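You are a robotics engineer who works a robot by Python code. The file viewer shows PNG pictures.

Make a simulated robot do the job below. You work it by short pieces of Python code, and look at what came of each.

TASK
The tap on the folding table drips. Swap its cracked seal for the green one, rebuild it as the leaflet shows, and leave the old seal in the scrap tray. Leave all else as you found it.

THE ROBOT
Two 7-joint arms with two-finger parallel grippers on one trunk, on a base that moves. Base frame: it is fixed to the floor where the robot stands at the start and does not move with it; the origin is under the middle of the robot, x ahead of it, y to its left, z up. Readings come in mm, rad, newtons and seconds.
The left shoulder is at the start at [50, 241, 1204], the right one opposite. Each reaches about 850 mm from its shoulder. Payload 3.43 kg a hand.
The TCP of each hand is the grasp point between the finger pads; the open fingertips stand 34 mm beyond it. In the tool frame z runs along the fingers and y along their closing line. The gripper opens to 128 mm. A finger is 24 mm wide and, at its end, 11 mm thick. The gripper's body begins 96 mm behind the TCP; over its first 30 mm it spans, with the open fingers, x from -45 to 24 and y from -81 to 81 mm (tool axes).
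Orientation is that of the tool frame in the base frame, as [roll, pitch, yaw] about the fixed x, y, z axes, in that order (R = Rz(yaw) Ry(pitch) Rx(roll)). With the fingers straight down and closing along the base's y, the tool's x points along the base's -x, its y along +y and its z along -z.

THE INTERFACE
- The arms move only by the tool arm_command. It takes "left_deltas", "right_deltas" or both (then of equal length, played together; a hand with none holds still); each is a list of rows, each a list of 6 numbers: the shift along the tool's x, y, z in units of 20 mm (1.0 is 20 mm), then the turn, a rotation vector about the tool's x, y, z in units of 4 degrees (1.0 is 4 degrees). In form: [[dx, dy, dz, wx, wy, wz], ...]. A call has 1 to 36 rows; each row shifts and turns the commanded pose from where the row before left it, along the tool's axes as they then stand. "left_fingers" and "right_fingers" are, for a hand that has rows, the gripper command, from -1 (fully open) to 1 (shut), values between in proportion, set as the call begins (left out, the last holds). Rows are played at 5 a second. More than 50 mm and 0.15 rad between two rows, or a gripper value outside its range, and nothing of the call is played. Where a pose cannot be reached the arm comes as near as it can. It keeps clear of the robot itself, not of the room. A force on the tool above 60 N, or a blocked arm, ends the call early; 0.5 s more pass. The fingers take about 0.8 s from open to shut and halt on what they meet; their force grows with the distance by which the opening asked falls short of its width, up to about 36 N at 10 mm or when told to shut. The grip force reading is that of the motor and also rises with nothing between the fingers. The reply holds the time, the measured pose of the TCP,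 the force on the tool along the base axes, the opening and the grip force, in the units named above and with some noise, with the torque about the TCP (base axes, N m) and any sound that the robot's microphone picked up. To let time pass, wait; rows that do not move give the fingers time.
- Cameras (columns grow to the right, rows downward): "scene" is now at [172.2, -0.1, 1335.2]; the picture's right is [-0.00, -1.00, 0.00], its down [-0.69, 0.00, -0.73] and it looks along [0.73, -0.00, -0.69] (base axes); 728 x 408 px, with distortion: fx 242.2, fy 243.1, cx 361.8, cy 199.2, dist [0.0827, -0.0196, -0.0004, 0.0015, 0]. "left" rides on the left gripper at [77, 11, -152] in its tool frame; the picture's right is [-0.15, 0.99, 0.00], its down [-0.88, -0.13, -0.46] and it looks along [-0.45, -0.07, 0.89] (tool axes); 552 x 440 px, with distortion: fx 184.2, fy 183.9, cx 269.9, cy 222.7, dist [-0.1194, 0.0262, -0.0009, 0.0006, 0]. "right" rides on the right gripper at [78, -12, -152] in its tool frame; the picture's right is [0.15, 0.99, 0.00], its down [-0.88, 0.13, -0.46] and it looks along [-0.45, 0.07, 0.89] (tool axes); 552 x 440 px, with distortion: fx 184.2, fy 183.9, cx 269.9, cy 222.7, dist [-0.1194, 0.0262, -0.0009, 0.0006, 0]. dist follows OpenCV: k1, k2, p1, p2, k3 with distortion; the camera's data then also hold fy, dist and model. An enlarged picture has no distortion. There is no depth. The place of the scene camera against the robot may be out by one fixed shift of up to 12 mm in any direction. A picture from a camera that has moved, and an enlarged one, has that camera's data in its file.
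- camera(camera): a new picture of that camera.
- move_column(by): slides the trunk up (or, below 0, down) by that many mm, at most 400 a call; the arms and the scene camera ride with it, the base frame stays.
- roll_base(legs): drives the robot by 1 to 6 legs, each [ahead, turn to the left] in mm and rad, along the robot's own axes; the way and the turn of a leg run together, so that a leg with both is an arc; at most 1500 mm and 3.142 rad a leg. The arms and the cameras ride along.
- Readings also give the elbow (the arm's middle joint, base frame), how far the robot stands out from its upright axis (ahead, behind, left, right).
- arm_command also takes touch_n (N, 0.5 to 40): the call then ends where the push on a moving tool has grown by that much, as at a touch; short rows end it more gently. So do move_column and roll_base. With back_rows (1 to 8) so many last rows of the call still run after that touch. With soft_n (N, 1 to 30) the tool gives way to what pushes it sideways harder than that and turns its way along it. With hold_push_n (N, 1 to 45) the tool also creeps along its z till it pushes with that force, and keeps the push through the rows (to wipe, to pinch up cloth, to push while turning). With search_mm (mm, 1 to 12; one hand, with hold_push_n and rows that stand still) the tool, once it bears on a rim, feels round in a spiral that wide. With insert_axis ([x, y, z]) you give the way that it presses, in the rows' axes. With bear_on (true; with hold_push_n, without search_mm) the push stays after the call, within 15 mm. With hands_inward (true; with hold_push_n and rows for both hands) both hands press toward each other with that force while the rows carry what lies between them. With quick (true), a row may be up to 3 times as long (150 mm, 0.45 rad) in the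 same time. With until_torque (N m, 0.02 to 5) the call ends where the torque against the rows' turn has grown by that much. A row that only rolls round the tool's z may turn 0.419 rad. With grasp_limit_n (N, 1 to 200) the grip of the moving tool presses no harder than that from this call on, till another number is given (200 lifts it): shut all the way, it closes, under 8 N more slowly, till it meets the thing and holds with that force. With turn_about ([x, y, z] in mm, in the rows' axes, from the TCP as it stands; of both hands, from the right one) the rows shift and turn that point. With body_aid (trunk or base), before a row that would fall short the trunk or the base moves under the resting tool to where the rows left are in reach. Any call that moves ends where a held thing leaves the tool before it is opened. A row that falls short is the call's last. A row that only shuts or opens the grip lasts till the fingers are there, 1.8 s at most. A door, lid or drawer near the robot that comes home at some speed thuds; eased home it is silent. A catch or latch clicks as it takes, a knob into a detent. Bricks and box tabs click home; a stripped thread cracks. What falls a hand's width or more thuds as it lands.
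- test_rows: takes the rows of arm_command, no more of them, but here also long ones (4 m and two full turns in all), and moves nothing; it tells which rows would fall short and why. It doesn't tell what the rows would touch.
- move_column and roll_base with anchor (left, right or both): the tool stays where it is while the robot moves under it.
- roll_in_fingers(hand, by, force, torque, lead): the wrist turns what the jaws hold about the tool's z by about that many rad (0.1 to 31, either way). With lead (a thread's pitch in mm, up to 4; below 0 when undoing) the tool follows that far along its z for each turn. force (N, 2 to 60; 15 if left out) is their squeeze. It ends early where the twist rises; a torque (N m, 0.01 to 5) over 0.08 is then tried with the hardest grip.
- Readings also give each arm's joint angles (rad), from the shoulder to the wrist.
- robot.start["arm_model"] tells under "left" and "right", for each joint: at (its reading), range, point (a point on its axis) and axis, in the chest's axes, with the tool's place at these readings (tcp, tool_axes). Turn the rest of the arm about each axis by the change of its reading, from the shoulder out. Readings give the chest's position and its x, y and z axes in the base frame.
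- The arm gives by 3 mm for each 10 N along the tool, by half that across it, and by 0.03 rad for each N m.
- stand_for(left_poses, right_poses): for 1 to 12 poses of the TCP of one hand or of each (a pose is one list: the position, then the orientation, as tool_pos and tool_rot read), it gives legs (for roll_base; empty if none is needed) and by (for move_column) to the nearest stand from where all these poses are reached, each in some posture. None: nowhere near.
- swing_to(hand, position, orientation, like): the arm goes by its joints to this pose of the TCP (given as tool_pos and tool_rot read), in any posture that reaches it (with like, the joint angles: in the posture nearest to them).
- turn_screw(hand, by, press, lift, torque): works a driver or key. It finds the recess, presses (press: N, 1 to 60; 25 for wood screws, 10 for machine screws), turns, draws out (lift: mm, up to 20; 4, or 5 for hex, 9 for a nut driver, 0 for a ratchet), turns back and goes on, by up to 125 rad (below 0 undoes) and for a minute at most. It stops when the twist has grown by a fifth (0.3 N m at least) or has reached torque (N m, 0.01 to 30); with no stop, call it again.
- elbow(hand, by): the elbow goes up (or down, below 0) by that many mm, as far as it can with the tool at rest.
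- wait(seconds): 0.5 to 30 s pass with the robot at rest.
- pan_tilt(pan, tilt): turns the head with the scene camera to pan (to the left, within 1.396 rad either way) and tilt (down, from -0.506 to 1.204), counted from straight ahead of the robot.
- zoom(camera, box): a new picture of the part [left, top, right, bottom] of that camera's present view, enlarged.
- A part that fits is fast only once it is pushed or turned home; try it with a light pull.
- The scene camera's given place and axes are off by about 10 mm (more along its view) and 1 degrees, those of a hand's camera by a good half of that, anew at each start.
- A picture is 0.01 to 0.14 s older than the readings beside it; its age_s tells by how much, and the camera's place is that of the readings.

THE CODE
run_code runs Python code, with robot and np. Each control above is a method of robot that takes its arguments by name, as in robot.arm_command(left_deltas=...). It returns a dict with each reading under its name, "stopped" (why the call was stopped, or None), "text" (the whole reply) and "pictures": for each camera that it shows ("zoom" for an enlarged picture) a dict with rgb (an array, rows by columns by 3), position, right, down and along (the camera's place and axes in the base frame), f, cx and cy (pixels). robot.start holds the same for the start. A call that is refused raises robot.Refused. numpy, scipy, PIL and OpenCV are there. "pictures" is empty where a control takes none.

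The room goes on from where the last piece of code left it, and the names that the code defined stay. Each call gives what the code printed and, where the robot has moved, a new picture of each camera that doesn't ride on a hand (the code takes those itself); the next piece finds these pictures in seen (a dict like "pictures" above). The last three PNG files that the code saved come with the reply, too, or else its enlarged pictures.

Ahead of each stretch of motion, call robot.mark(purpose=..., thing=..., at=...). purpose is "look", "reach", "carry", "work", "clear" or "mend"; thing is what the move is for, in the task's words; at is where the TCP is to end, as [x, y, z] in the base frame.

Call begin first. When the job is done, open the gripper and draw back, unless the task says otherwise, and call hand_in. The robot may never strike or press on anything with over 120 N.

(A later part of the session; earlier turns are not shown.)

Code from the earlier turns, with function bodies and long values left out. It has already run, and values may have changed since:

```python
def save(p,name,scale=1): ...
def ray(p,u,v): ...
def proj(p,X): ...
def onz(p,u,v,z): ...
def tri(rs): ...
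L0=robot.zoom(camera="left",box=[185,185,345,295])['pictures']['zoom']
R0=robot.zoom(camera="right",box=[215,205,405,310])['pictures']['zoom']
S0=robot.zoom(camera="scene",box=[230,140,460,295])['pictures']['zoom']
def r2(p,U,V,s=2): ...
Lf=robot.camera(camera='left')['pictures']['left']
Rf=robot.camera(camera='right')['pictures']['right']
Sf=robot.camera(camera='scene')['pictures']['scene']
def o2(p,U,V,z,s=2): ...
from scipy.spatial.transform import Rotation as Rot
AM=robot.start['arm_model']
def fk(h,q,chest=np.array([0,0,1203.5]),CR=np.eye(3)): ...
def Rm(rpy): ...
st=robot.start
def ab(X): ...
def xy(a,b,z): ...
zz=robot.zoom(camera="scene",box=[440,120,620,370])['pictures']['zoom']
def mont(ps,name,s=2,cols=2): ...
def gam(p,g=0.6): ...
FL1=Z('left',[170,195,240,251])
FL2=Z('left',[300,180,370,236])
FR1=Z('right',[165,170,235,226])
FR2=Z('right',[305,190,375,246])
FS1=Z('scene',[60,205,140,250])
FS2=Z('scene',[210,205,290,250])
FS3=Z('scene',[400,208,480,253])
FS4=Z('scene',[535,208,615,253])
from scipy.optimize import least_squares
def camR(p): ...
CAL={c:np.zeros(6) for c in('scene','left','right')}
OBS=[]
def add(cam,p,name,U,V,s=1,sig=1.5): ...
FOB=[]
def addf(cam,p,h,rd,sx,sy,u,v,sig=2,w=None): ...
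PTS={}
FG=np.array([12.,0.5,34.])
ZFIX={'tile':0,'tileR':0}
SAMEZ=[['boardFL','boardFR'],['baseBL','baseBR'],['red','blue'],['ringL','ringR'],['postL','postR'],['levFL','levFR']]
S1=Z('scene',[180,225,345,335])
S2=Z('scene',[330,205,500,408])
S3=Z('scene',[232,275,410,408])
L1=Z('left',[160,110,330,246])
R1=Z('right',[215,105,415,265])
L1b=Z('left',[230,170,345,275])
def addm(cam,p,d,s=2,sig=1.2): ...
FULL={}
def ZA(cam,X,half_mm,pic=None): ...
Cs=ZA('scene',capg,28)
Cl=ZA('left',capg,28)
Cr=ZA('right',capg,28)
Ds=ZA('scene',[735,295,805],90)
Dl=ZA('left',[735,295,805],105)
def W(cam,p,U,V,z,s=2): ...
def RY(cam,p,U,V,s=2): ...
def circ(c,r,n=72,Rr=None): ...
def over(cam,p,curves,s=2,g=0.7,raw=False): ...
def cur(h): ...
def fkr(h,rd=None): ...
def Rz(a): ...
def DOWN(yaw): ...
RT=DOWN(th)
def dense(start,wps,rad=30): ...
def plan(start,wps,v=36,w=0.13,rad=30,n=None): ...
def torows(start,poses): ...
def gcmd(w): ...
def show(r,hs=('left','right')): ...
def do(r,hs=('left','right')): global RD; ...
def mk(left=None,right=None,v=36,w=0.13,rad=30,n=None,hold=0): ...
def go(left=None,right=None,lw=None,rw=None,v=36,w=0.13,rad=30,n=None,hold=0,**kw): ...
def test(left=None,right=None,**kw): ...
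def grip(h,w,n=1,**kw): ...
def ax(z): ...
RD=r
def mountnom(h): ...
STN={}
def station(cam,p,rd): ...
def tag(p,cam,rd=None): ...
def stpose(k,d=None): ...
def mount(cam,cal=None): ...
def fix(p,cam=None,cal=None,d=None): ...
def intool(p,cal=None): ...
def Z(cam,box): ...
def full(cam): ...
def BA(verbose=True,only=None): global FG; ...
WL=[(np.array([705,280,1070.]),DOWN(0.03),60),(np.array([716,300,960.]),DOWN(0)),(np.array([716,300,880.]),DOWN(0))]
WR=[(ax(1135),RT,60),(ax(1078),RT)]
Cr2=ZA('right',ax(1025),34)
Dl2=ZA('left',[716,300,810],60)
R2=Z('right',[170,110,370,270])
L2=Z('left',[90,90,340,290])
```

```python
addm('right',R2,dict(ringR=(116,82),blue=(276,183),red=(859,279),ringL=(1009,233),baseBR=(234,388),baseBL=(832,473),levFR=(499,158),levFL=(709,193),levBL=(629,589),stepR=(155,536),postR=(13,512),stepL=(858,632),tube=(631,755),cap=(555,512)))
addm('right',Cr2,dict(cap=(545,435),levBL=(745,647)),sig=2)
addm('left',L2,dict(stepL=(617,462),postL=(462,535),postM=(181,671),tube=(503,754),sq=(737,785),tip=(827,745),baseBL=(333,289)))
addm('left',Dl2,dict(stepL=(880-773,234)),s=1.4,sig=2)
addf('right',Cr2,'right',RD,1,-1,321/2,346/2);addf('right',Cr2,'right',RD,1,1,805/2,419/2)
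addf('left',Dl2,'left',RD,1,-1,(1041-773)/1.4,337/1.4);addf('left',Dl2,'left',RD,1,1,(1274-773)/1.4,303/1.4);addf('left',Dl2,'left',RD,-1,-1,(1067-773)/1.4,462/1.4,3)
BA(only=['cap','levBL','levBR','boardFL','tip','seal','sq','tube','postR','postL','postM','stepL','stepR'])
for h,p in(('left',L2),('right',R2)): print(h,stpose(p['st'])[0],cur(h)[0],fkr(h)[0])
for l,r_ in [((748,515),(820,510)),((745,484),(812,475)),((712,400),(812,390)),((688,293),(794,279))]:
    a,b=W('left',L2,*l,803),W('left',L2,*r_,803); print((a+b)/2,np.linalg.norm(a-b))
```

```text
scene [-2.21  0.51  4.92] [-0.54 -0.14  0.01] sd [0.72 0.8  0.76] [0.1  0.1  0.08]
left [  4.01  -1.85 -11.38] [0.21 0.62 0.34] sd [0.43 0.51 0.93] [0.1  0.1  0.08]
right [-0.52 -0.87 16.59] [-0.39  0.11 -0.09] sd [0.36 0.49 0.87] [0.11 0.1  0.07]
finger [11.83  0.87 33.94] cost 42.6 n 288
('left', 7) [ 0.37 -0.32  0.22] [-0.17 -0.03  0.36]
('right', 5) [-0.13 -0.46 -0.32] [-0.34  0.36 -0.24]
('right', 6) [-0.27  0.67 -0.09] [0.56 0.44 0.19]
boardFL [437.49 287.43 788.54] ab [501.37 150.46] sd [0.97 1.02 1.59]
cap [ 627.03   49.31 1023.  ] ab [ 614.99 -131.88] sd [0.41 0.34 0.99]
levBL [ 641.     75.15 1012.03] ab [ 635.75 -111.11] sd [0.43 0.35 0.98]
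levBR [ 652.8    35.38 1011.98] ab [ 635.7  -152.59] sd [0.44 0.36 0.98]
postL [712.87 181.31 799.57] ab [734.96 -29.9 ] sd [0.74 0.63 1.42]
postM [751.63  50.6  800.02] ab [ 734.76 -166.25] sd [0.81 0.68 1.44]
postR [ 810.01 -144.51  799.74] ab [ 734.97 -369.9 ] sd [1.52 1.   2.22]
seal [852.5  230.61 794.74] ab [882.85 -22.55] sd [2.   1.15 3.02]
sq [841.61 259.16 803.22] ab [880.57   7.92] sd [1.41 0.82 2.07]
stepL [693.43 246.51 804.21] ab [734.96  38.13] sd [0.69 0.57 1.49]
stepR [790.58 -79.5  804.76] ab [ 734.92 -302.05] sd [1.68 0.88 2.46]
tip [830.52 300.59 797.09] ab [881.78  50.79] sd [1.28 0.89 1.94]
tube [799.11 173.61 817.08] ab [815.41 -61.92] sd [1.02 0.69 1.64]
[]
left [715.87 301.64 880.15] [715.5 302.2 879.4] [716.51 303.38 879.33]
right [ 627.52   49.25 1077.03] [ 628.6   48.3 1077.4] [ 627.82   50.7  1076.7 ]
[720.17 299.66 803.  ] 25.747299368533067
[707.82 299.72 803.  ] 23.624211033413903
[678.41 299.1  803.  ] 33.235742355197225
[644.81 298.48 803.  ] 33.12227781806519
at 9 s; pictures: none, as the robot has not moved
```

```python
EST={'left':stpose(L2['st'])[0].copy(),'right':stpose(R2['st'])[0].copy()}
def rdp(h): return np.array(RD[h+'_tool_pos'],float),Rm(RD[h+'_tool_rot'])
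def cur(h): return EST[h].copy(),Rm(RD[h+'_tool_rot'])
def go(left=None,right=None,lw=None,rw=None,v=36,w=0.13,rad=30,n=None,hold=0,gain=0.25,**kw):
    a=mk(left,right,v,w,rad,n,hold)
    if lw is not None: a['left_fingers']=gcmd(lw)
    if rw is not None: a['right_fingers']=gcmd(rw)
    print('rows',[len(x) for k,x in a.items() if 'deltas' in k])
    hs=[h for h in('left','right') if h+'_deltas' in a]
    old={h:(EST[h].copy(),rdp(h)[0]) for h in hs}
    r=do(robot.arm_command(**a,**kw),hs)
    for h,wp in(('left',left),('right',right)):
        if wp is None: continue
        tg=np.array(wp[-1][0],float); e=rdp(h)[0]-tg
        if r['stopped'] or np.linalg.norm(e)>4 or 'hold_push_n' in kw: EST[h]=rdp(h)[0]
        else: EST[h]=tg+gain*e
        print('  ',h,'reading-target',e,'EST',EST[h])
    return r
AX=PTS['cap'][:2].copy(); ZB=788.6; ZLEV=1012.0
robot.mark(purpose="reach",thing="the tap's cap (right hand) and the screwdriver (left hand)",at=ax(1048.5).tolist())
go([(np.array([716,300.2,827.5]),DOWN(0))],[(ax(ZLEV+34+2.5),RT)],v=18,gain=0)
do(robot.arm_command(left_deltas=[[0.]*6],right_deltas=[[0.]*6],left_fingers=1,right_fingers=1))
Cr3=ZA('right',ax(1023),30); Dl3=ZA('left',[700,300,805],70)
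mont([gam(Cr3),gam(Dl3)],'z0.png',1.4)
```

```text
rows [6, 6]
t 11.1 stopped: None | base [321.3, -59.6, 0.106] chest z 1203.0
 left: pos [714.5 299.4 828.5] z_ax [0.0, 0.001, -1.0] yaw -0.03 F [0.4, -0.3, -0.8] T [-0.01, 0.02, 0.03] w 38.1 gf 0.0 elbow_ab [ 597.  300. 1180.] q [1.47, 1.04, -1.89, 1.79, 1.42, -1.19, 0.69]
 right: pos [ 626.5   50.2 1048.8] z_ax [-0.001, -0.002, -1.0] yaw 16.71 F [0.6, 0.8, 0.0] T [0.01, 0.0, 0.01] w 32.4 gf 0.0 elbow_ab [ 590. -431. 1282.] q [1.83, 0.0, -1.54, 1.74, -1.31, 1.56, -1.59]
  ["left joints allow a turn about the tool's z of: [3.665, -2.269]", "right joints allow a turn about the tool's z of: [5.236, -1.396]"]
   left reading-target [-1.5 -0.8  1. ] EST [716.  300.2 827.5]
   right reading-target [-0.53  0.89  0.3 ] EST [ 627.03   49.31 1048.5 ]
t 11.9 stopped: None | base [321.3, -59.6, 0.106] chest z 1203.1
 left: pos [714.4 299.4 828.5] z_ax [0.0, 0.001, -1.0] yaw -0.03 F [0.3, -0.5, 1.0] T [0.01, 0.01, 0.02] w 26.5 gf 35.6 elbow_ab [ 597.  300. 1180.] q [1.47, 1.04, -1.89, 1.79, 1.42, -1.19, 0.69]
 right: pos [ 626.4   50.2 1049. ] z_ax [-0.001, -0.002, -1.0] yaw 16.71 F [0.5, -0.4, -0.3] T [0.0, 0.0, -0.01] w 16.9 gf 35.7 elbow_ab [ 590. -431. 1282.] q [1.83, 0.0, -1.54, 1.74, -1.31, 1.56, -1.58]
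  ["left joints allow a turn about the tool's z of: [3.665, -2.269]", "right joints allow a turn about the tool's z of: [5.236, -1.396]"]
at 12 s; pictures: scene, z0.png
```

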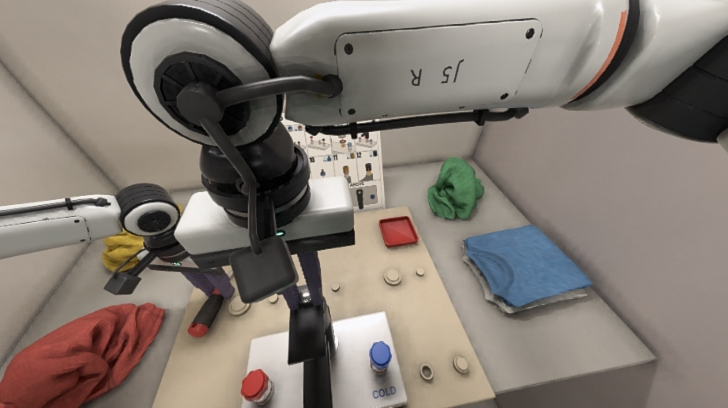

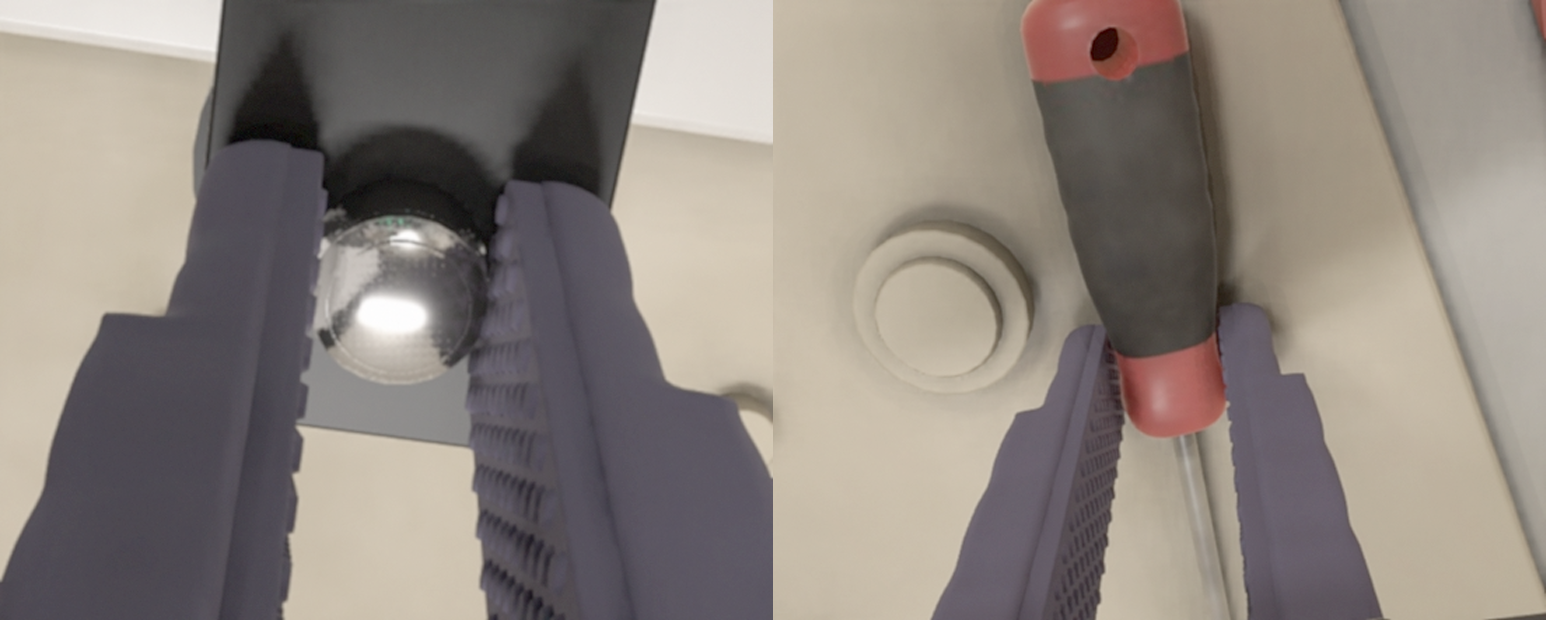

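```python
robot.mark(purpose="work",thing="the tap's cap",at=ax(1075).tolist())
go(right=[(ax(1075),RT)],v=5)
Cr4=ZA('right',ax(1030),32); Cs4=ZA('scene',ax(1025),32)
mont([gam(Cr4),gam(Cs4)],'z0.png',1.2)
```

```text
rows [8]
t 13.6 stopped: None | base [321.3, -59.6, 0.106] chest z 1203.1
 right: pos [ 627.5   50.  1073.7] z_ax [-0.001, -0.002, -1.0] yaw 16.71 F [0.8, -0.4, -0.2] T [-0.02, -0.01, -0.05] w 16.9 gf 35.7 elbow_ab [ 589. -432. 1296.] q [1.87, 0.01, -1.49, 1.72, -1.26, 1.6, -1.6]
  ["right joints allow a turn about the tool's z of: [5.236, -1.396]", 'heard: pop']
   right reading-target [ 0.47  0.69 -1.3 ] EST [ 627.15   49.48 1074.67]
at 14 s; pictures: scene, z0.png
```

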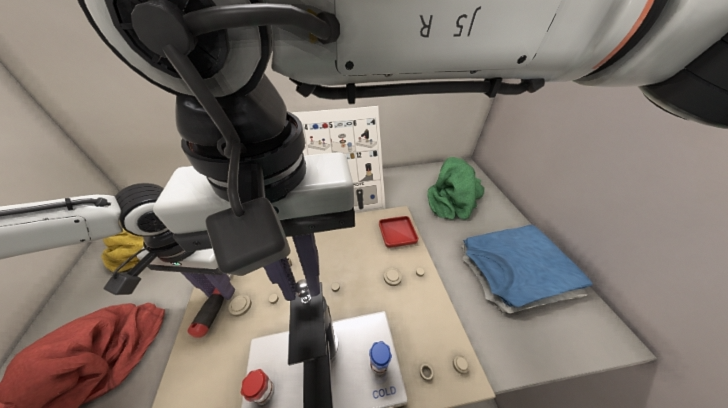

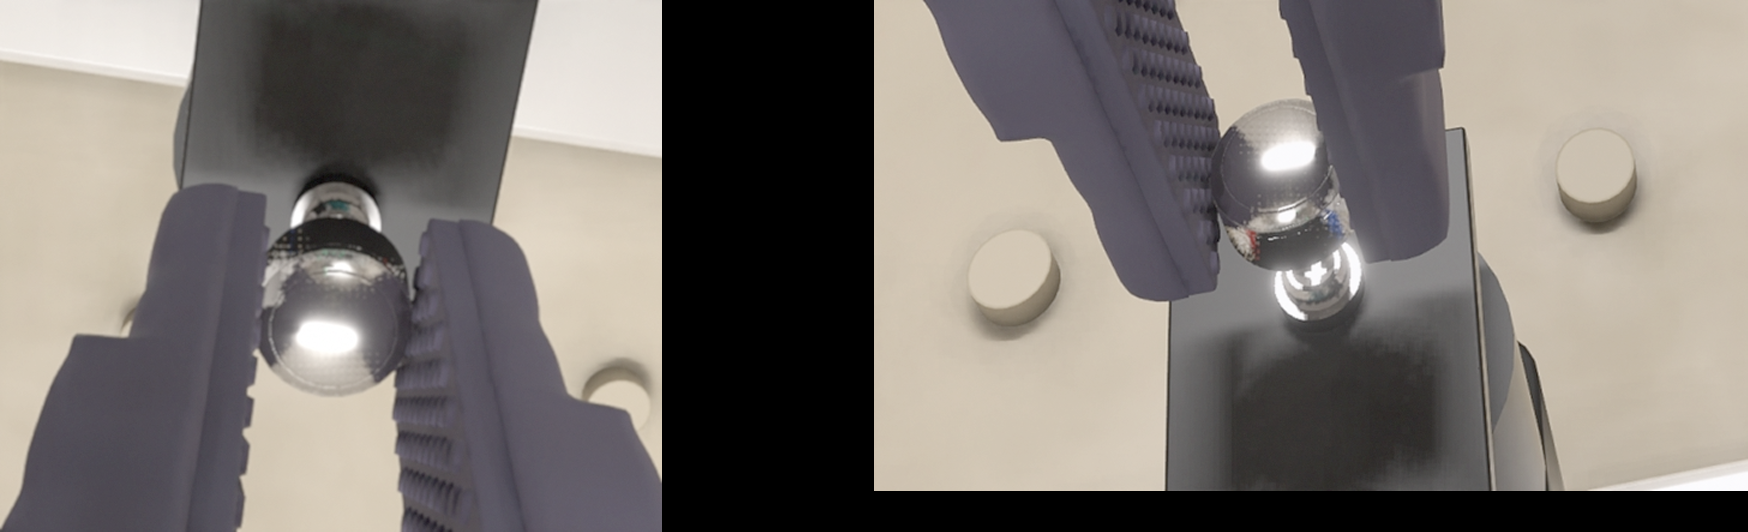

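```python
CAPP=xy(685,-335,0)[:2]
def at(P,z): return np.array([P[0],P[1],z])
robot.mark(purpose="carry",thing="the tap's cap",at=at(CAPP,825).tolist())
go(right=[(xy(640,-230,1085),RT,50),(at(CAPP,980),RT,70),(at(CAPP,830),RT)],v=40)
go(right=[(at(CAPP,821),RT)],v=1.6,touch_n=2.5,gain=0)
Cr5=ZA('right',at(CAPP,800),30); mont([gam(Cr5)],'z0.png',1.4,1)
```

```text
rows [13]
t 16.7 stopped: None | base [321.3, -59.6, 0.106] chest z 1206.3
 right: pos [ 752.5 -124.8  830.3] z_ax [-0.0, 0.008, -1.0] yaw 16.59 F [0.7, -0.8, -0.2] T [-0.01, 0.01, 0.0] w 16.9 gf 35.8 elbow_ab [ 537. -576. 1157.] q [1.4, 0.53, -1.81, 1.76, -1.78, 1.28, -2.05]
  ["right joints allow a turn about the tool's z of: [5.411, -0.873]"]
   right reading-target [0.34 0.54 0.3 ] EST [ 752.24 -125.21  830.08]
rows [8]
t 17.9 stopped: stopped in row 4 (right hand): the force on the tool changed by as much as was asked; the commanded pose now lies on the row's line, as far along as the tool got | base [321.3, -59.6, 0.106] chest z 1206.3
 right: pos [ 752.6 -124.5  829.4] z_ax [-0.0, 0.008, -1.0] yaw 16.59 F [0.0, -0.4, 0.4] T [0.02, 0.01, 0.03] w 16.9 gf 36.2 elbow_ab [ 536. -581. 1153.] q [1.4, 0.53, -1.81, 1.76, -1.78, 1.28, -2.05]
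  ["right joints allow a turn about the tool's z of: [5.411, -0.873]", "stopped in row 4 (right hand): the force on the tool changed by as much as was asked; the commanded pose now lies on the row's line, as far along as the tool got"]
   right reading-target [0.44 0.84 8.4 ] EST [ 752.6 -124.5  829.4]
at 18 s; pictures: scene, z0.png
```

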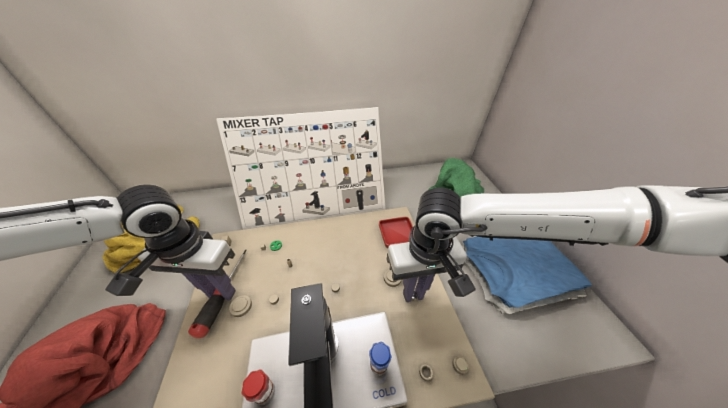

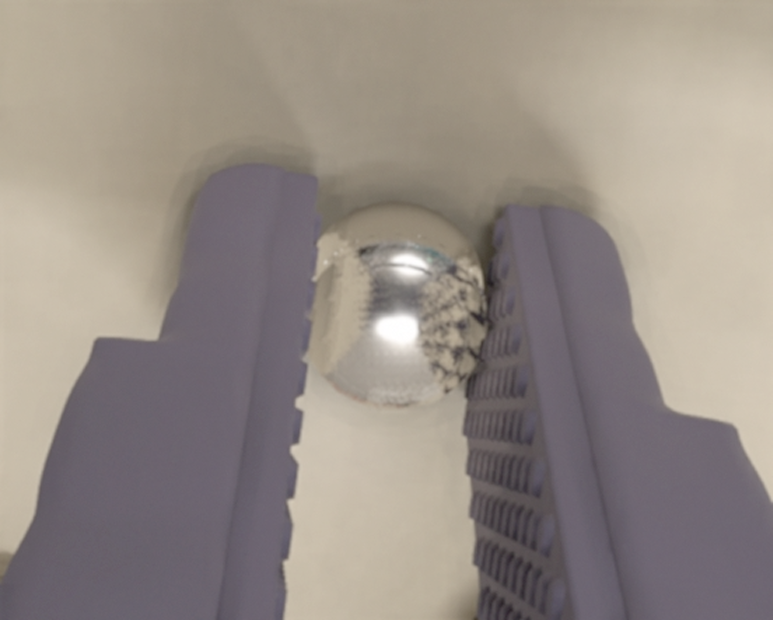

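```python
R3=Z('right',[150,100,400,300]); save(gam(R3,.9),'z0.png',2)
Cs5=ZA('scene',at(CAPP,800),25); save(Cs5,'z1.png',1.5)
mont([gam(Cr3),gam(ZA('right',at(CAPP,800),30))],'z2.png',1.3)
```

```text
at 18 s; pictures: z0.png, z1.png, z2.png
```

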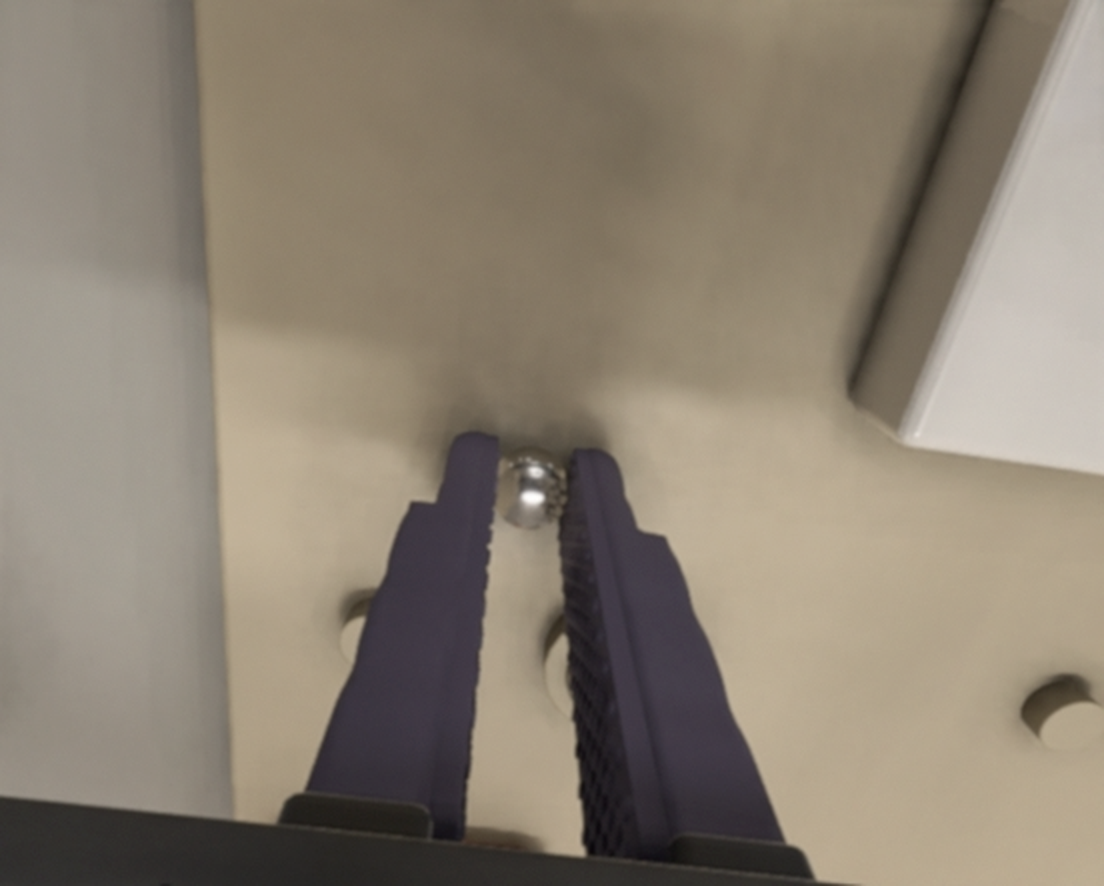

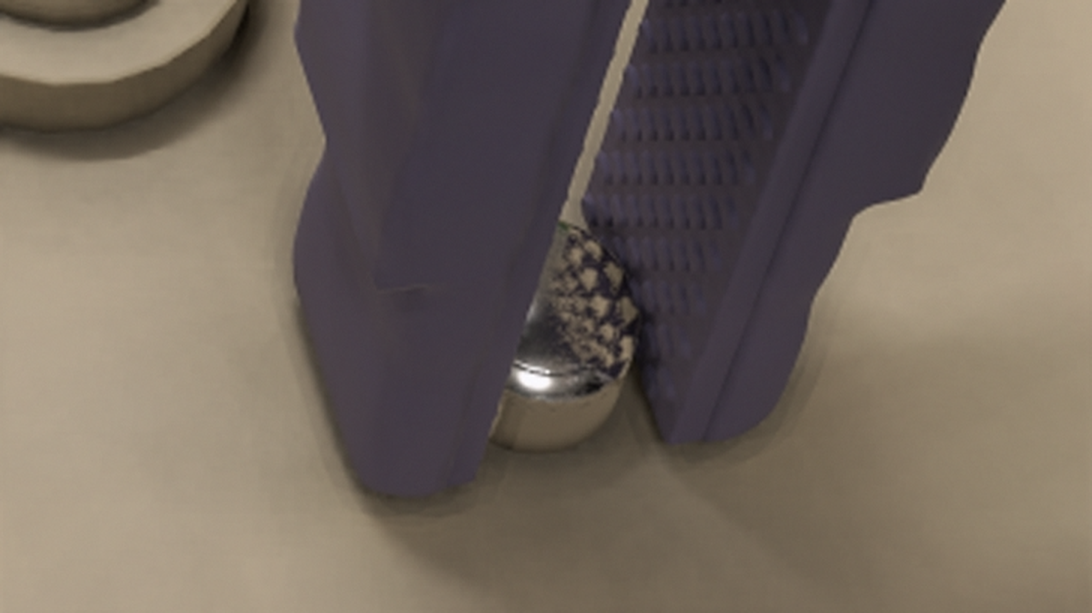

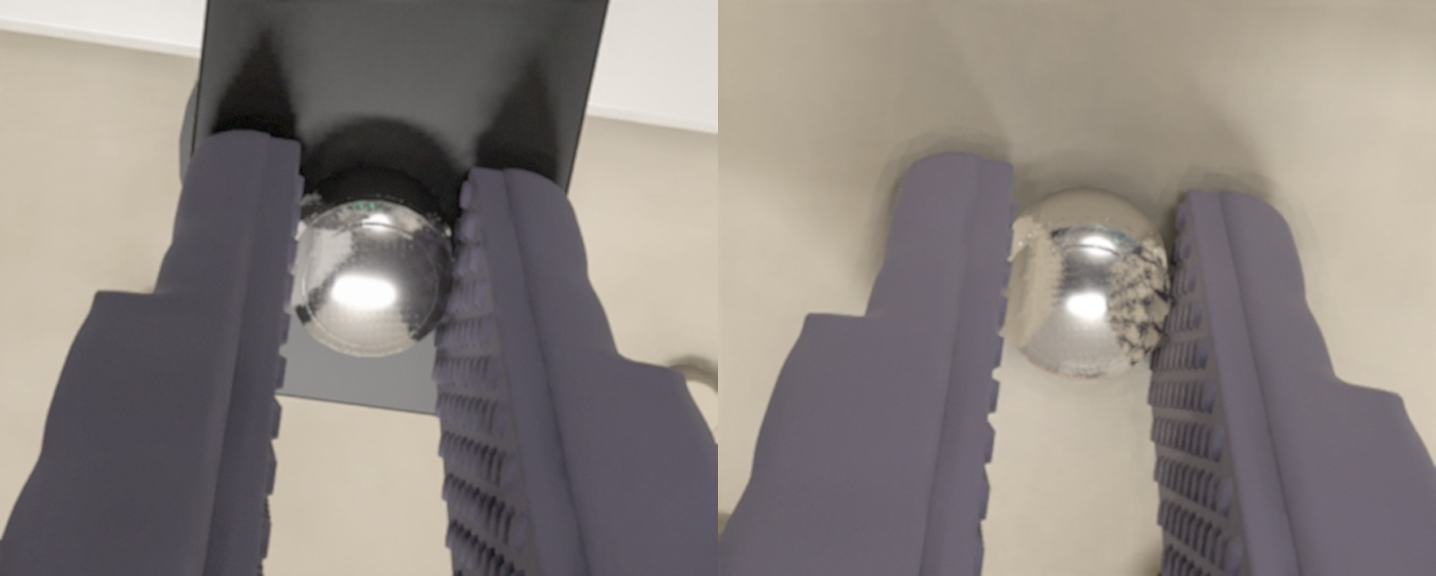

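```python
EST['right']=np.array([752.3,-125.1,829.2])
go(right=[(at(CAPP,822),RT)],v=1.2,touch_n=4,gain=0)
```

```text
rows [9]
t 19.3 stopped: stopped in row 4 (right hand): the force on the tool changed by as much as was asked; the commanded pose now lies on the row's line, as far along as the tool got | base [321.3, -59.6, 0.106] chest z 1206.3
 right: pos [ 752.6 -124.5  829.4] z_ax [-0.0, 0.008, -1.0] yaw 16.59 F [0.0, -0.6, -0.5] T [0.01, 0.03, 0.01] w 16.9 gf 36.6 elbow_ab [ 536. -581. 1153.] q [1.4, 0.53, -1.81, 1.76, -1.78, 1.28, -2.05]
  ["right joints allow a turn about the tool's z of: [5.411, -0.873]", "stopped in row 4 (right hand): the force on the tool changed by as much as was asked; the commanded pose now lies on the row's line, as far along as the tool got"]
   right reading-target [0.44 0.84 7.4 ] EST [ 752.6 -124.5  829.4]
at 19 s; pictures: scene
```

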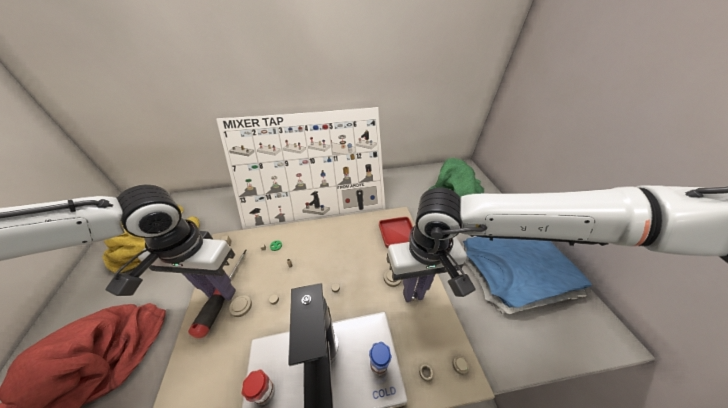

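```python
CAP_TCP=EST['right'].copy(); CAP_TCP[:2]=[752.3,-125.1]; EST['right']=CAP_TCP.copy(); CAP_R=cur('right')[1]
addm('right',R3,dict(postM=(1071,725),baseBR=(906,446)))
DRV_TCP=EST['left'].copy()
robot.mark(purpose="clear",thing="the tap's cap",at=at(CAPP,900).tolist())
grip('right',30)
Cr6=ZA('right',at(CAPP,800),30)
# handover geometry
def frame(x,z):
    z=np.array(z,float); z/=np.linalg.norm(z); x=np.array(x,float); x-=z*(x@z); x/=np.linalg.norm(x); return np.array([x,np.cross(z,x),z]).T
def ik(h,p,R,q0,rd=None,wreg=0.02):
    rd=rd or RD; ch=np.array(rd['chest position']); CR=np.array(rd['chest axes']).T; rg=np.array(AM[h]['range'])
    def f(q):
        t,Q,_,_=fk(h,q,ch,CR); return np.concatenate([(t-p)/100,Rot.from_matrix(R.T@Q).as_rotvec()*2,wreg*(q-q0)])
    s=least_squares(f,np.clip(q0,rg[:,0]+1e-3,rg[:,1]-1e-3),bounds=(rg[:,0],rg[:,1]))
    return s.x,np.linalg.norm(s.fun[:3])*100,fk(h,s.x,ch,CR)[2]
def sim(h,wps,**kw):
    q=np.array(RD[h+'_joint angles'])
    for i,(p,R) in enumerate(plan(cur(h),wps,**kw)):
        q,e,P=ik(h,p,R,q)
        if i%3==0: print(i,q,'err',round(e,1),'elbow',ab(P[3]).round(0),'wrist',ab(P[5]).round(0))
    print('end',q,'err',round(e,1),'elbow',ab(P[3]).round(0),'wrist',ab(P[5]).round(0))
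def hand(head,inc):
    d=np.array([np.cos(head)*np.cos(inc),np.sin(head)*np.cos(inc),-np.sin(inc)])
    hz=np.array([np.cos(head),np.sin(head),0]); nl=-hz*np.sin(inc)-np.array([0,0,1])*np.cos(inc)
    RL=frame(-d,nl); RR=frame(RL[:,1],d); return d,RL,RR
for head,inc in [(np.radians(90),np.radians(40)),(np.radians(75),np.radians(35))]:
    d,RL,RR=hand(head,inc); G=np.array([690,70,1130.])
    print(head,inc,RL.T,RR.T)
    WL=[(np.array([712,296,900.]),DOWN(0)),(np.array([700,220,1090.]),DOWN(head*.55),80),(G-24*RL[:,2],RL)]
    WR=[(at(CAPP,900),RT),(np.array([720,-120,1130.]),RT,80),(G-d*140,RR),(G-d*60,RR)]
    sim('left',WL); sim('right',WR); test(WL,WR)
mont([gam(Cr6)],'z0.png',1,1)
```

```text
t 20.0 stopped: None | base [321.3, -59.6, 0.106] chest z 1206.3
 right: pos [ 752.5 -124.2  829.4] z_ax [-0.0, -0.003, -1.0] yaw 16.59 F [-1.0, -0.1, -0.2] T [-0.01, -0.02, -0.01] w 29.7 gf 0.1 elbow_ab [ 536. -581. 1155.] q [1.4, 0.52, -1.81, 1.75, -1.78, 1.28, -2.05]
  ["right joints allow a turn about the tool's z of: [5.411, -0.873]"]
1.5707963267948966 0.6981317007977318 [[-0.   -0.77  0.64]
 [-1.    0.    0.  ]
 [-0.   -0.64 -0.77]] [[-1.    0.    0.  ]
 [ 0.    0.64  0.77]
 [ 0.    0.77 -0.64]]
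0 [ 1.49  1.04 -1.88  1.8   1.44 -1.21  0.68] err 0.0 elbow [ 597.  302. 1186.] wrist [ 771.   83. 1076.]
3 [ 1.65  1.08 -1.8   1.92  1.55 -1.41  0.87] err 0.0 elbow [ 589.  311. 1215.] wrist [ 762.   69. 1166.]
6 [ 1.81  1.03 -1.72  1.97  1.7  -1.58  1.34] err 0.0 elbow [ 598.  300. 1245.] wrist [ 747.   39. 1249.]
9 [ 1.94  0.92 -1.66  1.95  1.87 -1.67  1.81] err 0.0 elbow [ 612.  276. 1278.] wrist [ 733.    3. 1318.]
12 [ 1.93  0.93 -1.59  1.87  2.09 -1.58  2.03] err 0.0 elbow [ 610.  279. 1277.] wrist [ 747.   18. 1340.]
15 [ 1.9   0.97 -1.56  1.91  2.24 -1.38  2.28] err 0.0 elbow [ 604.  287. 1269.] wrist [ 740.   27. 1336.]
18 [ 1.89  1.   -1.55  1.96  2.29 -1.23  2.43] err 0.0 elbow [ 600.  294. 1264.] wrist [ 729.   30. 1329.]
end [ 1.89  1.   -1.55  1.96  2.29 -1.23  2.43] err 0.0 elbow [ 600.  294. 1264.] wrist [ 729.   30. 1329.]
0 [ 1.42  0.53 -1.8   1.77 -1.76  1.31 -2.05] err 0.0 elbow [ 535. -582. 1161.] wrist [ 685. -334. 1078.]
3 [ 1.59  0.57 -1.69  1.87 -1.59  1.46 -2.02] err 0.0 elbow [ 531. -592. 1209.] wrist [ 680. -332. 1177.]
6 [ 1.76  0.57 -1.56  1.9  -1.38  1.63 -1.99] err 0.0 elbow [ 526. -591. 1259.] wrist [ 666. -326. 1281.]
9 [ 1.89  0.56 -1.42  1.84 -1.19  1.71 -1.95] err 0.0 elbow [ 519. -586. 1295.] wrist [ 653. -327. 1369.]
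12 [ 1.84  0.7  -1.28  1.91 -1.1   1.48 -1.86] err 0.0 elbow [ 493. -620. 1278.] wrist [ 631. -376. 1389.]
15 [ 1.74  0.82 -1.19  2.04 -1.09  1.15 -1.75] err 0.0 elbow [ 470. -644. 1251.] wrist [ 605. -404. 1371.]
18 [ 1.68  0.69 -1.29  2.07 -1.28  0.97 -1.62] err 0.0 elbow [ 504. -618. 1240.] wrist [ 615. -352. 1324.]
end [ 1.68  0.67 -1.3   2.07 -1.3   0.96 -1.61] err 0.0 elbow [ 507. -616. 1239.] wrist [ 616. -347. 1320.]
every row is in reach
1.3089969389957472 0.6108652381980153 [[-0.21 -0.79  0.57]
 [-0.97  0.26 -0.  ]
 [-0.15 -0.55 -0.82]] [[-0.97  0.26 -0.  ]
 [ 0.15  0.55  0.82]
 [ 0.21  0.79 -0.57]]
0 [ 1.49  1.04 -1.88  1.8   1.44 -1.21  0.68] err 0.0 elbow [ 597.  302. 1186.] wrist [ 771.   83. 1076.]
3 [ 1.66  1.08 -1.8   1.92  1.56 -1.42  0.86] err 0.0 elbow [ 590.  311. 1216.] wrist [ 761.   68. 1170.]
6 [ 1.84  1.01 -1.7   1.97  1.74 -1.61  1.34] err 0.0 elbow [ 600.  296. 1252.] wrist [ 744.   32. 1266.]
9 [ 1.94  0.9  -1.63  1.89  1.96 -1.67  1.73] err 0.0 elbow [ 616.  270. 1281.] wrist [ 743.    2. 1330.]
12 [ 1.93  0.86 -1.58  1.8   2.19 -1.58  1.97] err 0.0 elbow [ 623.  260. 1282.] wrist [ 760.   -0. 1346.]
15 [ 1.9   0.85 -1.55  1.8   2.33 -1.43  2.18] err 0.0 elbow [ 626.  258. 1277.] wrist [ 760.   -3. 1344.]
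end [ 1.9   0.85 -1.55  1.8   2.34 -1.41  2.2 ] err 0.0 elbow [ 626.  258. 1277.] wrist [ 759.   -3. 1343.]
0 [ 1.42  0.53 -1.8   1.77 -1.76  1.31 -2.05] err 0.0 elbow [ 535. -582. 1161.] wrist [ 685. -334. 1078.]
3 [ 1.59  0.57 -1.68  1.88 -1.58  1.47 -2.02] err 0.0 elbow [ 531. -592. 1210.] wrist [ 679. -332. 1179.]
6 [ 1.77  0.57 -1.55  1.9  -1.37  1.64 -1.99] err 0.0 elbow [ 526. -591. 1261.] wrist [ 666. -326. 1286.]
9 [ 1.89  0.58 -1.42  1.88 -1.2   1.68 -1.9 ] err 0.0 elbow [ 515. -591. 1295.] wrist [ 643. -328. 1368.]
12 [ 1.86  0.75 -1.3   2.04 -1.16  1.43 -1.7 ] err 0.0 elbow [ 480. -630. 1280.] wrist [ 600. -372. 1380.]
15 [ 1.81  0.9  -1.22  2.25 -1.25  1.1  -1.42] err 0.0 elbow [ 447. -657. 1262.] wrist [ 548. -392. 1361.]
18 [ 1.74  0.8  -1.3   2.34 -1.62  0.88 -1.07] err 0.0 elbow [ 476. -640. 1250.] wrist [ 543. -354. 1314.]
end [ 1.71  0.73 -1.34  2.31 -1.72  0.87 -1.02] err 0.0 elbow [ 495. -626. 1245.] wrist [ 554. -337. 1300.]
every row is in reach
at 20 s; pictures: scene, z0.png
```

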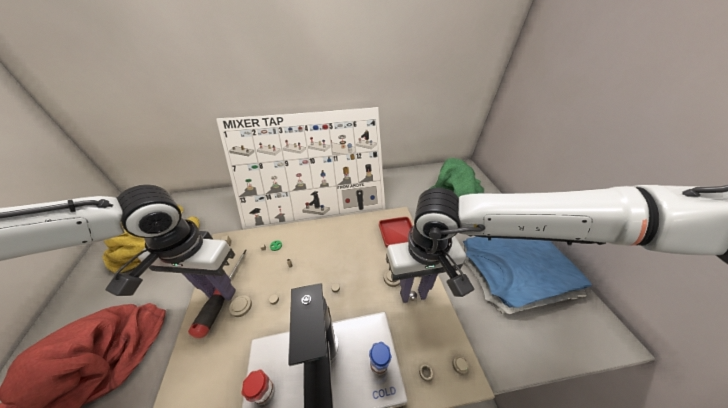

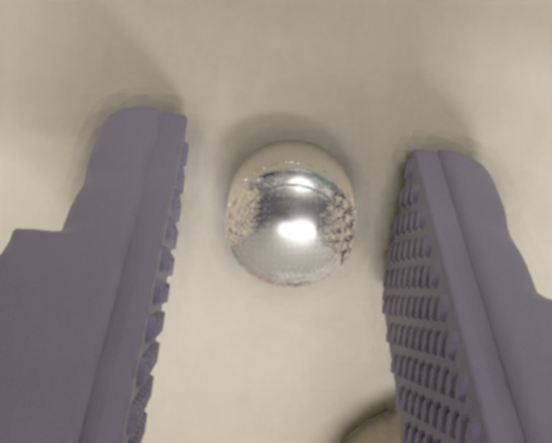

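```python
dH,RLH,RRH=hand(np.radians(90),np.radians(40)); G=np.array([690,70,1130.])
WL=[(np.array([714,298,900.]),DOWN(0)),(np.array([700,220,1090.]),DOWN(np.radians(50)),80),(G-22*RLH[:,2],RLH)]
WR=[(at(CAPP,910),RT),(np.array([720,-110,1130.]),RT,80),(G-dH*150,RRH)]
a=mk(WL,WR); n=len(a['left_deltas'])
PL=plan(cur('left'),WL,n=n); PR=plan(cur('right'),WR,n=n)
print([round(np.linalg.norm((p+R@[89,0,22])-(q+Q@[0,0,34]))) for (p,R),(q,Q) in zip(PL,PR)])
robot.mark(purpose="carry",thing="the screwdriver",at=WL[-1][0].tolist())
go(WL,WR,rw=52)
Hs=ZA('scene',G,130); Hr=ZA('right',G,110); Hl=ZA('left',G-dH*30,80)
save(Hs,'z0.png',2); save(gam(Hr,.8),'z1.png',2); save(gam(Hl,.8),'z2.png',2)
```

```text
[443, 443, 438, 416, 391, 367, 342, 316, 287, 255, 224, 193, 161, 128, 97, 67, 43, 31, 27]
rows [19, 19]
t 24.3 stopped: None | base [321.3, -59.6, 0.106] chest z 1206.3
 left: pos [ 689.6   83.3 1149. ] z_ax [0.002, -0.642, -0.767] yaw 90.10 F [-0.1, 0.2, -0.4] T [-0.01, -0.03, 0.04] w 26.5 gf 36.4 elbow_ab [ 604.  294. 1261.] q [1.87, 1.0, -1.52, 1.98, 2.27, -1.23, 2.45]
 right: pos [ 685.6  -46.6 1226.2] z_ax [0.008, 0.77, -0.637] yaw -0.38 F [0.3, -0.7, 0.1] T [-0.02, -0.03, 0.02] w 52.4 gf 0.1 elbow_ab [ 460. -654. 1248.] q [1.72, 0.86, -1.14, 2.08, -1.07, 1.12, -1.72]
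  ["left joints allow a turn about the tool's z of: [5.76, -1.047]", "right joints allow a turn about the tool's z of: [5.76, -1.396]"]
   left reading-target [-0.4  -0.84  2.15] EST [ 689.9    83.93 1147.39]
   right reading-target [-4.4  -1.69 -0.22] EST [ 685.6  -46.6 1226.2]
at 24 s; pictures: scene, z0.png, z1.png, z2.png
```

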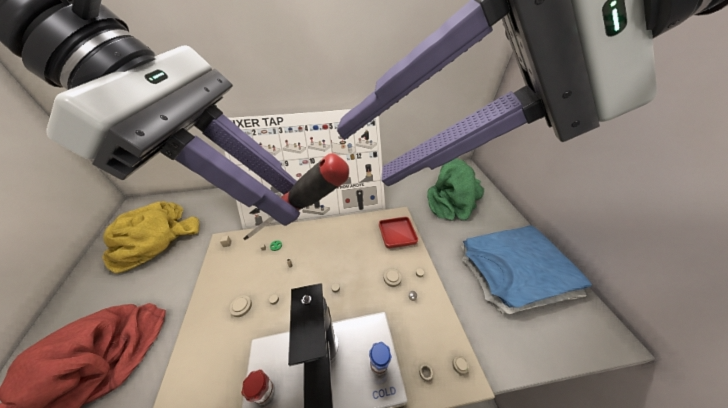

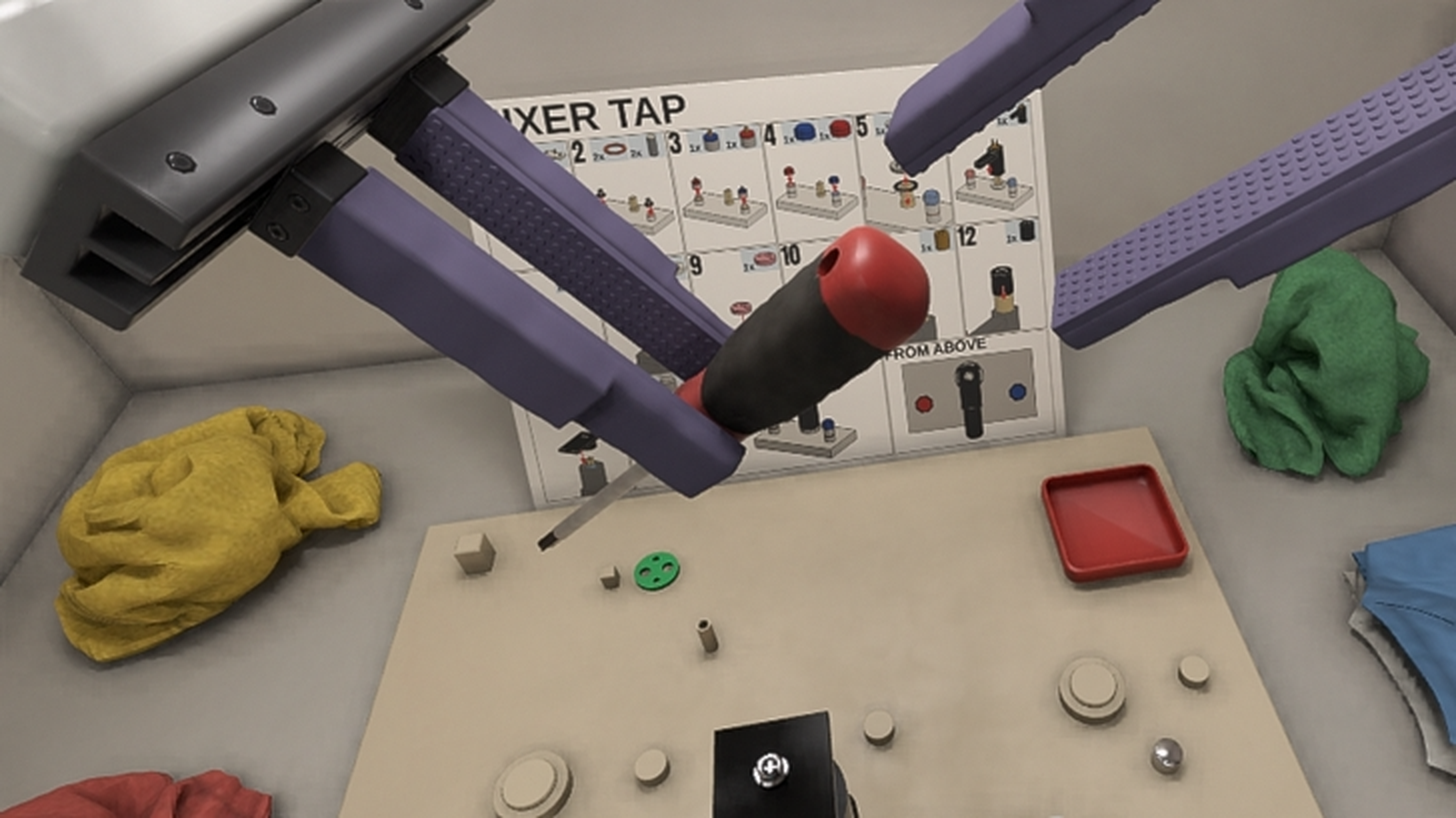

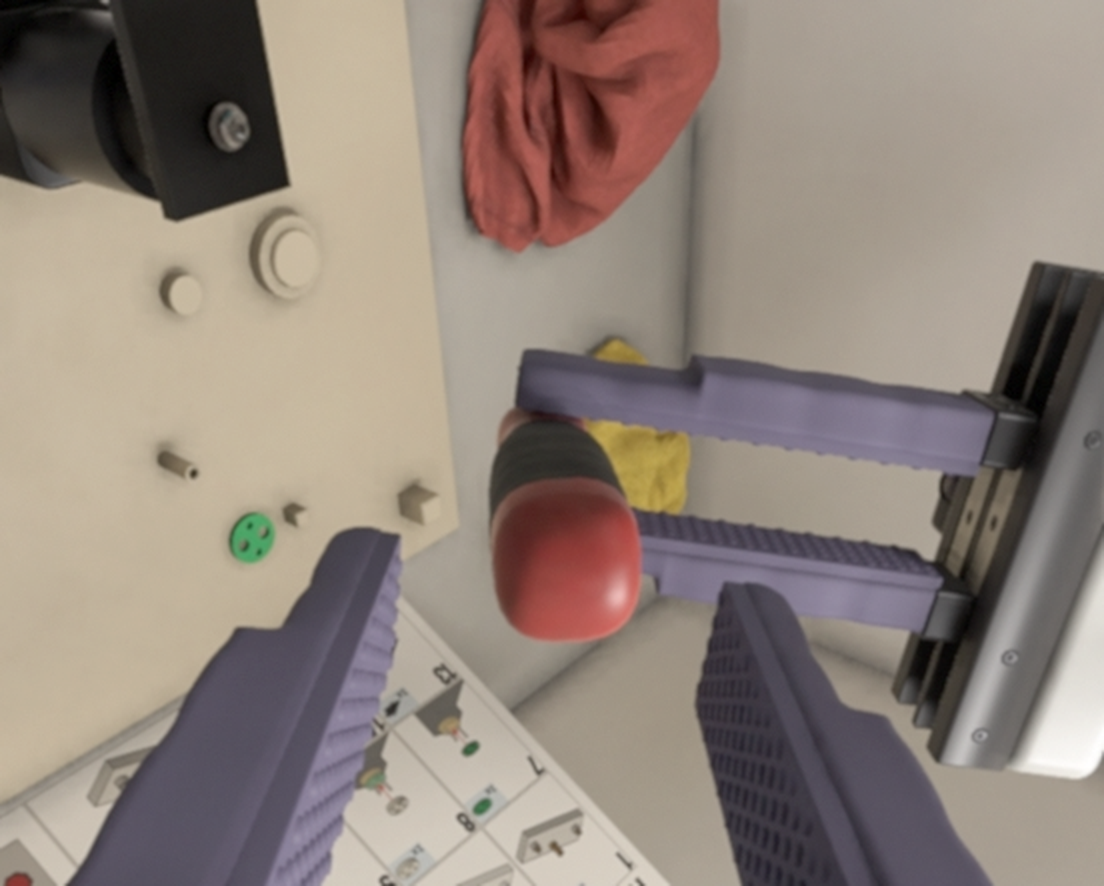

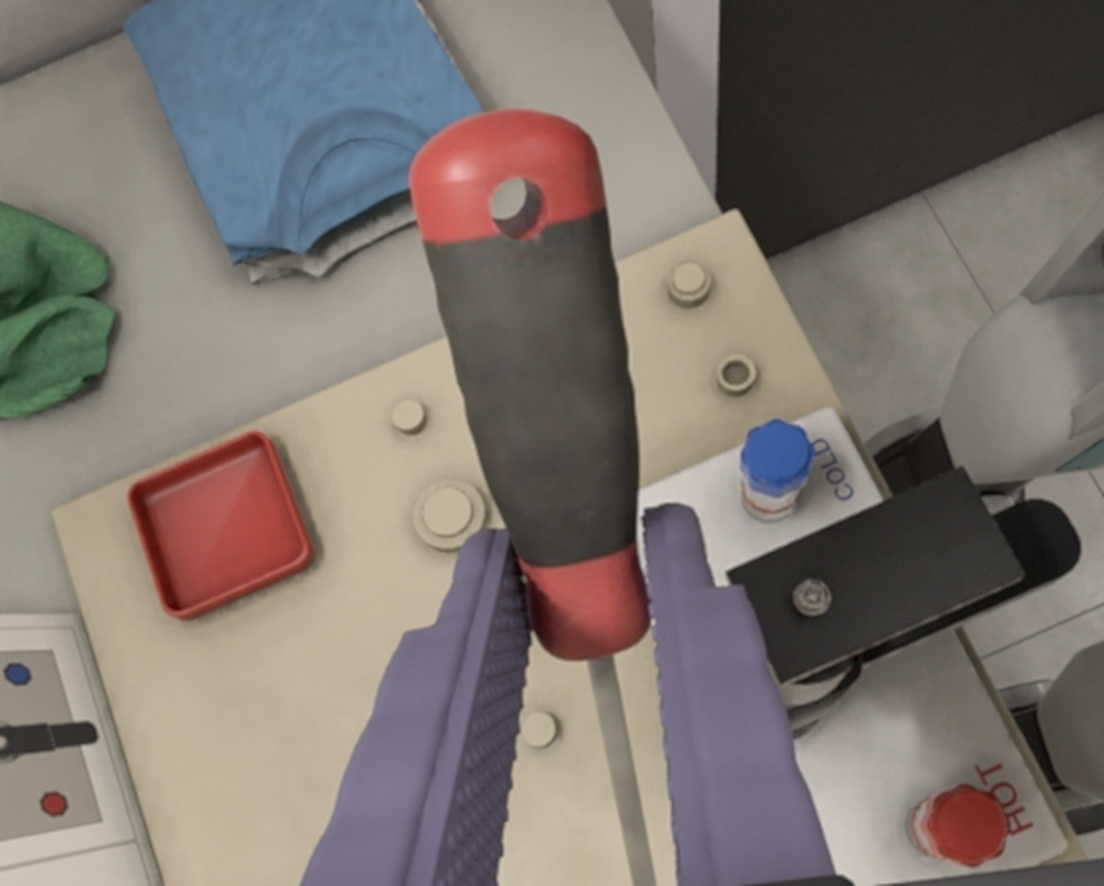

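```python
addm('scene',Hs,dict(blk=(470,544),sq=(608,572),seal=(656,569),tube=(704,624),stepL=(529,782),postL=(650,763),postM=(878,725),stepR=(1093,684),postR=(1194,668),levBL=(714,731),levBR=(828,712),boardBL=(428,527),boardBR=(1147,428),screw=(770,766)))
addm('right',Hr,dict(levBL=(289,185),levBR=(176,221),stepL=(294,258),postL=(184,294),tube=(193,473),seal=(252,538),sq=(302,519),blk=(430,509),boardBL=(459,527),screw=(236,128)))
addm('left',Hl,dict(stepFR=(689,277),ringR=(737,372),blue=(776,450),red=(969,827),postR=(407,414),stepR=(448,511),postM=(538,730),boardFR=(739,209),boardBR=(52,513),levBR=(727,573),levFR=(961,467),levFL=(1025,574),levBL=(781,682),screw=(812,597)))
BA(only=['cap','screw','levBL','levBR','boardFL','tip','seal','sq','tube','postR','postL','postM','stepL','stepR'])
for h,p in(('left',Hl),('right',Hr)): print(h,stpose(p['st'])[0],rdp(h)[0],fkr(h)[0],EST[h])
Hl2=Z('left',[235,215,330,290]); Hs2=ZA('scene',G+dH*105,25); Hs3=ZA('scene',G-dH*50,55)
mont([gam(Hl2),gam(Hs2),gam(Hs3)],'z0.png',1)
```

```text
scene [-1.85  0.87  5.12] [-0.46 -0.22  0.02] sd [0.61 0.68 0.62] [0.08 0.08 0.07]
left [  3.59  -2.23 -11.21] [0.13 0.72 0.34] sd [0.35 0.42 0.69] [0.07 0.08 0.07]
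right [-0.85 -1.32 17.  ] [-0.51  0.21 -0.12] sd [0.3  0.38 0.6 ] [0.08 0.08 0.06]
finger [11.81  0.82 34.07] cost 55.9 n 365
('left', 15) [-0.32 -0.02 -0.07] [ 0.27  0.22 -0.1 ]
('right', 14) [1.4  0.04 0.13] [ 0.51 -0.72 -0.1 ]
boardFL [437.6  287.67 789.12] ab [501.55 150.66] sd [0.91 0.93 1.33]
cap [ 626.94   49.51 1023.08] ab [ 614.95 -131.66] sd [0.35 0.3  0.7 ]
levBL [ 640.83   75.33 1012.22] ab [ 635.64 -110.89] sd [0.36 0.3  0.64]
levBR [ 652.65   35.69 1012.12] ab [ 635.65 -152.26] sd [0.37 0.31 0.64]
postL [712.88 181.8  800.21] ab [735.1  -29.44] sd [0.6  0.54 1.11]
postM [751.86  51.3  800.2 ] ab [ 735.18 -165.63] sd [0.53 0.51 0.91]
postR [ 810.42 -143.7   800.11] ab [ 735.59 -369.24] sd [1.22 0.83 1.85]
screw [ 626.88   50.05 1019.47] ab [ 615.05 -131.13] sd [0.57 0.62 1.19]
seal [852.58 231.22 795.11] ab [883.1  -21.99] sd [1.55 1.04 2.32]
sq [841.32 259.6  804.19] ab [880.42   8.43] sd [1.14 0.76 1.61]
stepL [693.42 246.82 804.88] ab [735.03  38.43] sd [0.57 0.51 1.15]
stepR [790.42 -78.66 805.44] ab [ 735.01 -301.19] sd [1.23 0.7  1.91]
tip [830.06 300.88 798.33] ab [881.42  51.2 ] sd [1.17 0.84 1.66]
tube [798.98 174.13 817.79] ab [815.42 -61.39] sd [0.83 0.59 1.26]
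[(('scene', 3), 'red', [-0.0, -3.0])]
left [ 689.5    82.85 1148.73] [ 689.6   83.3 1149. ] [ 687.76   82.38 1147.75] [ 689.9    83.93 1147.39]
right [ 687.16  -46.49 1226.43] [ 685.6  -46.6 1226.2] [ 686.13  -47.34 1225.96] [ 685.6  -46.6 1226.2]
at 24 s; pictures: z0.png
```

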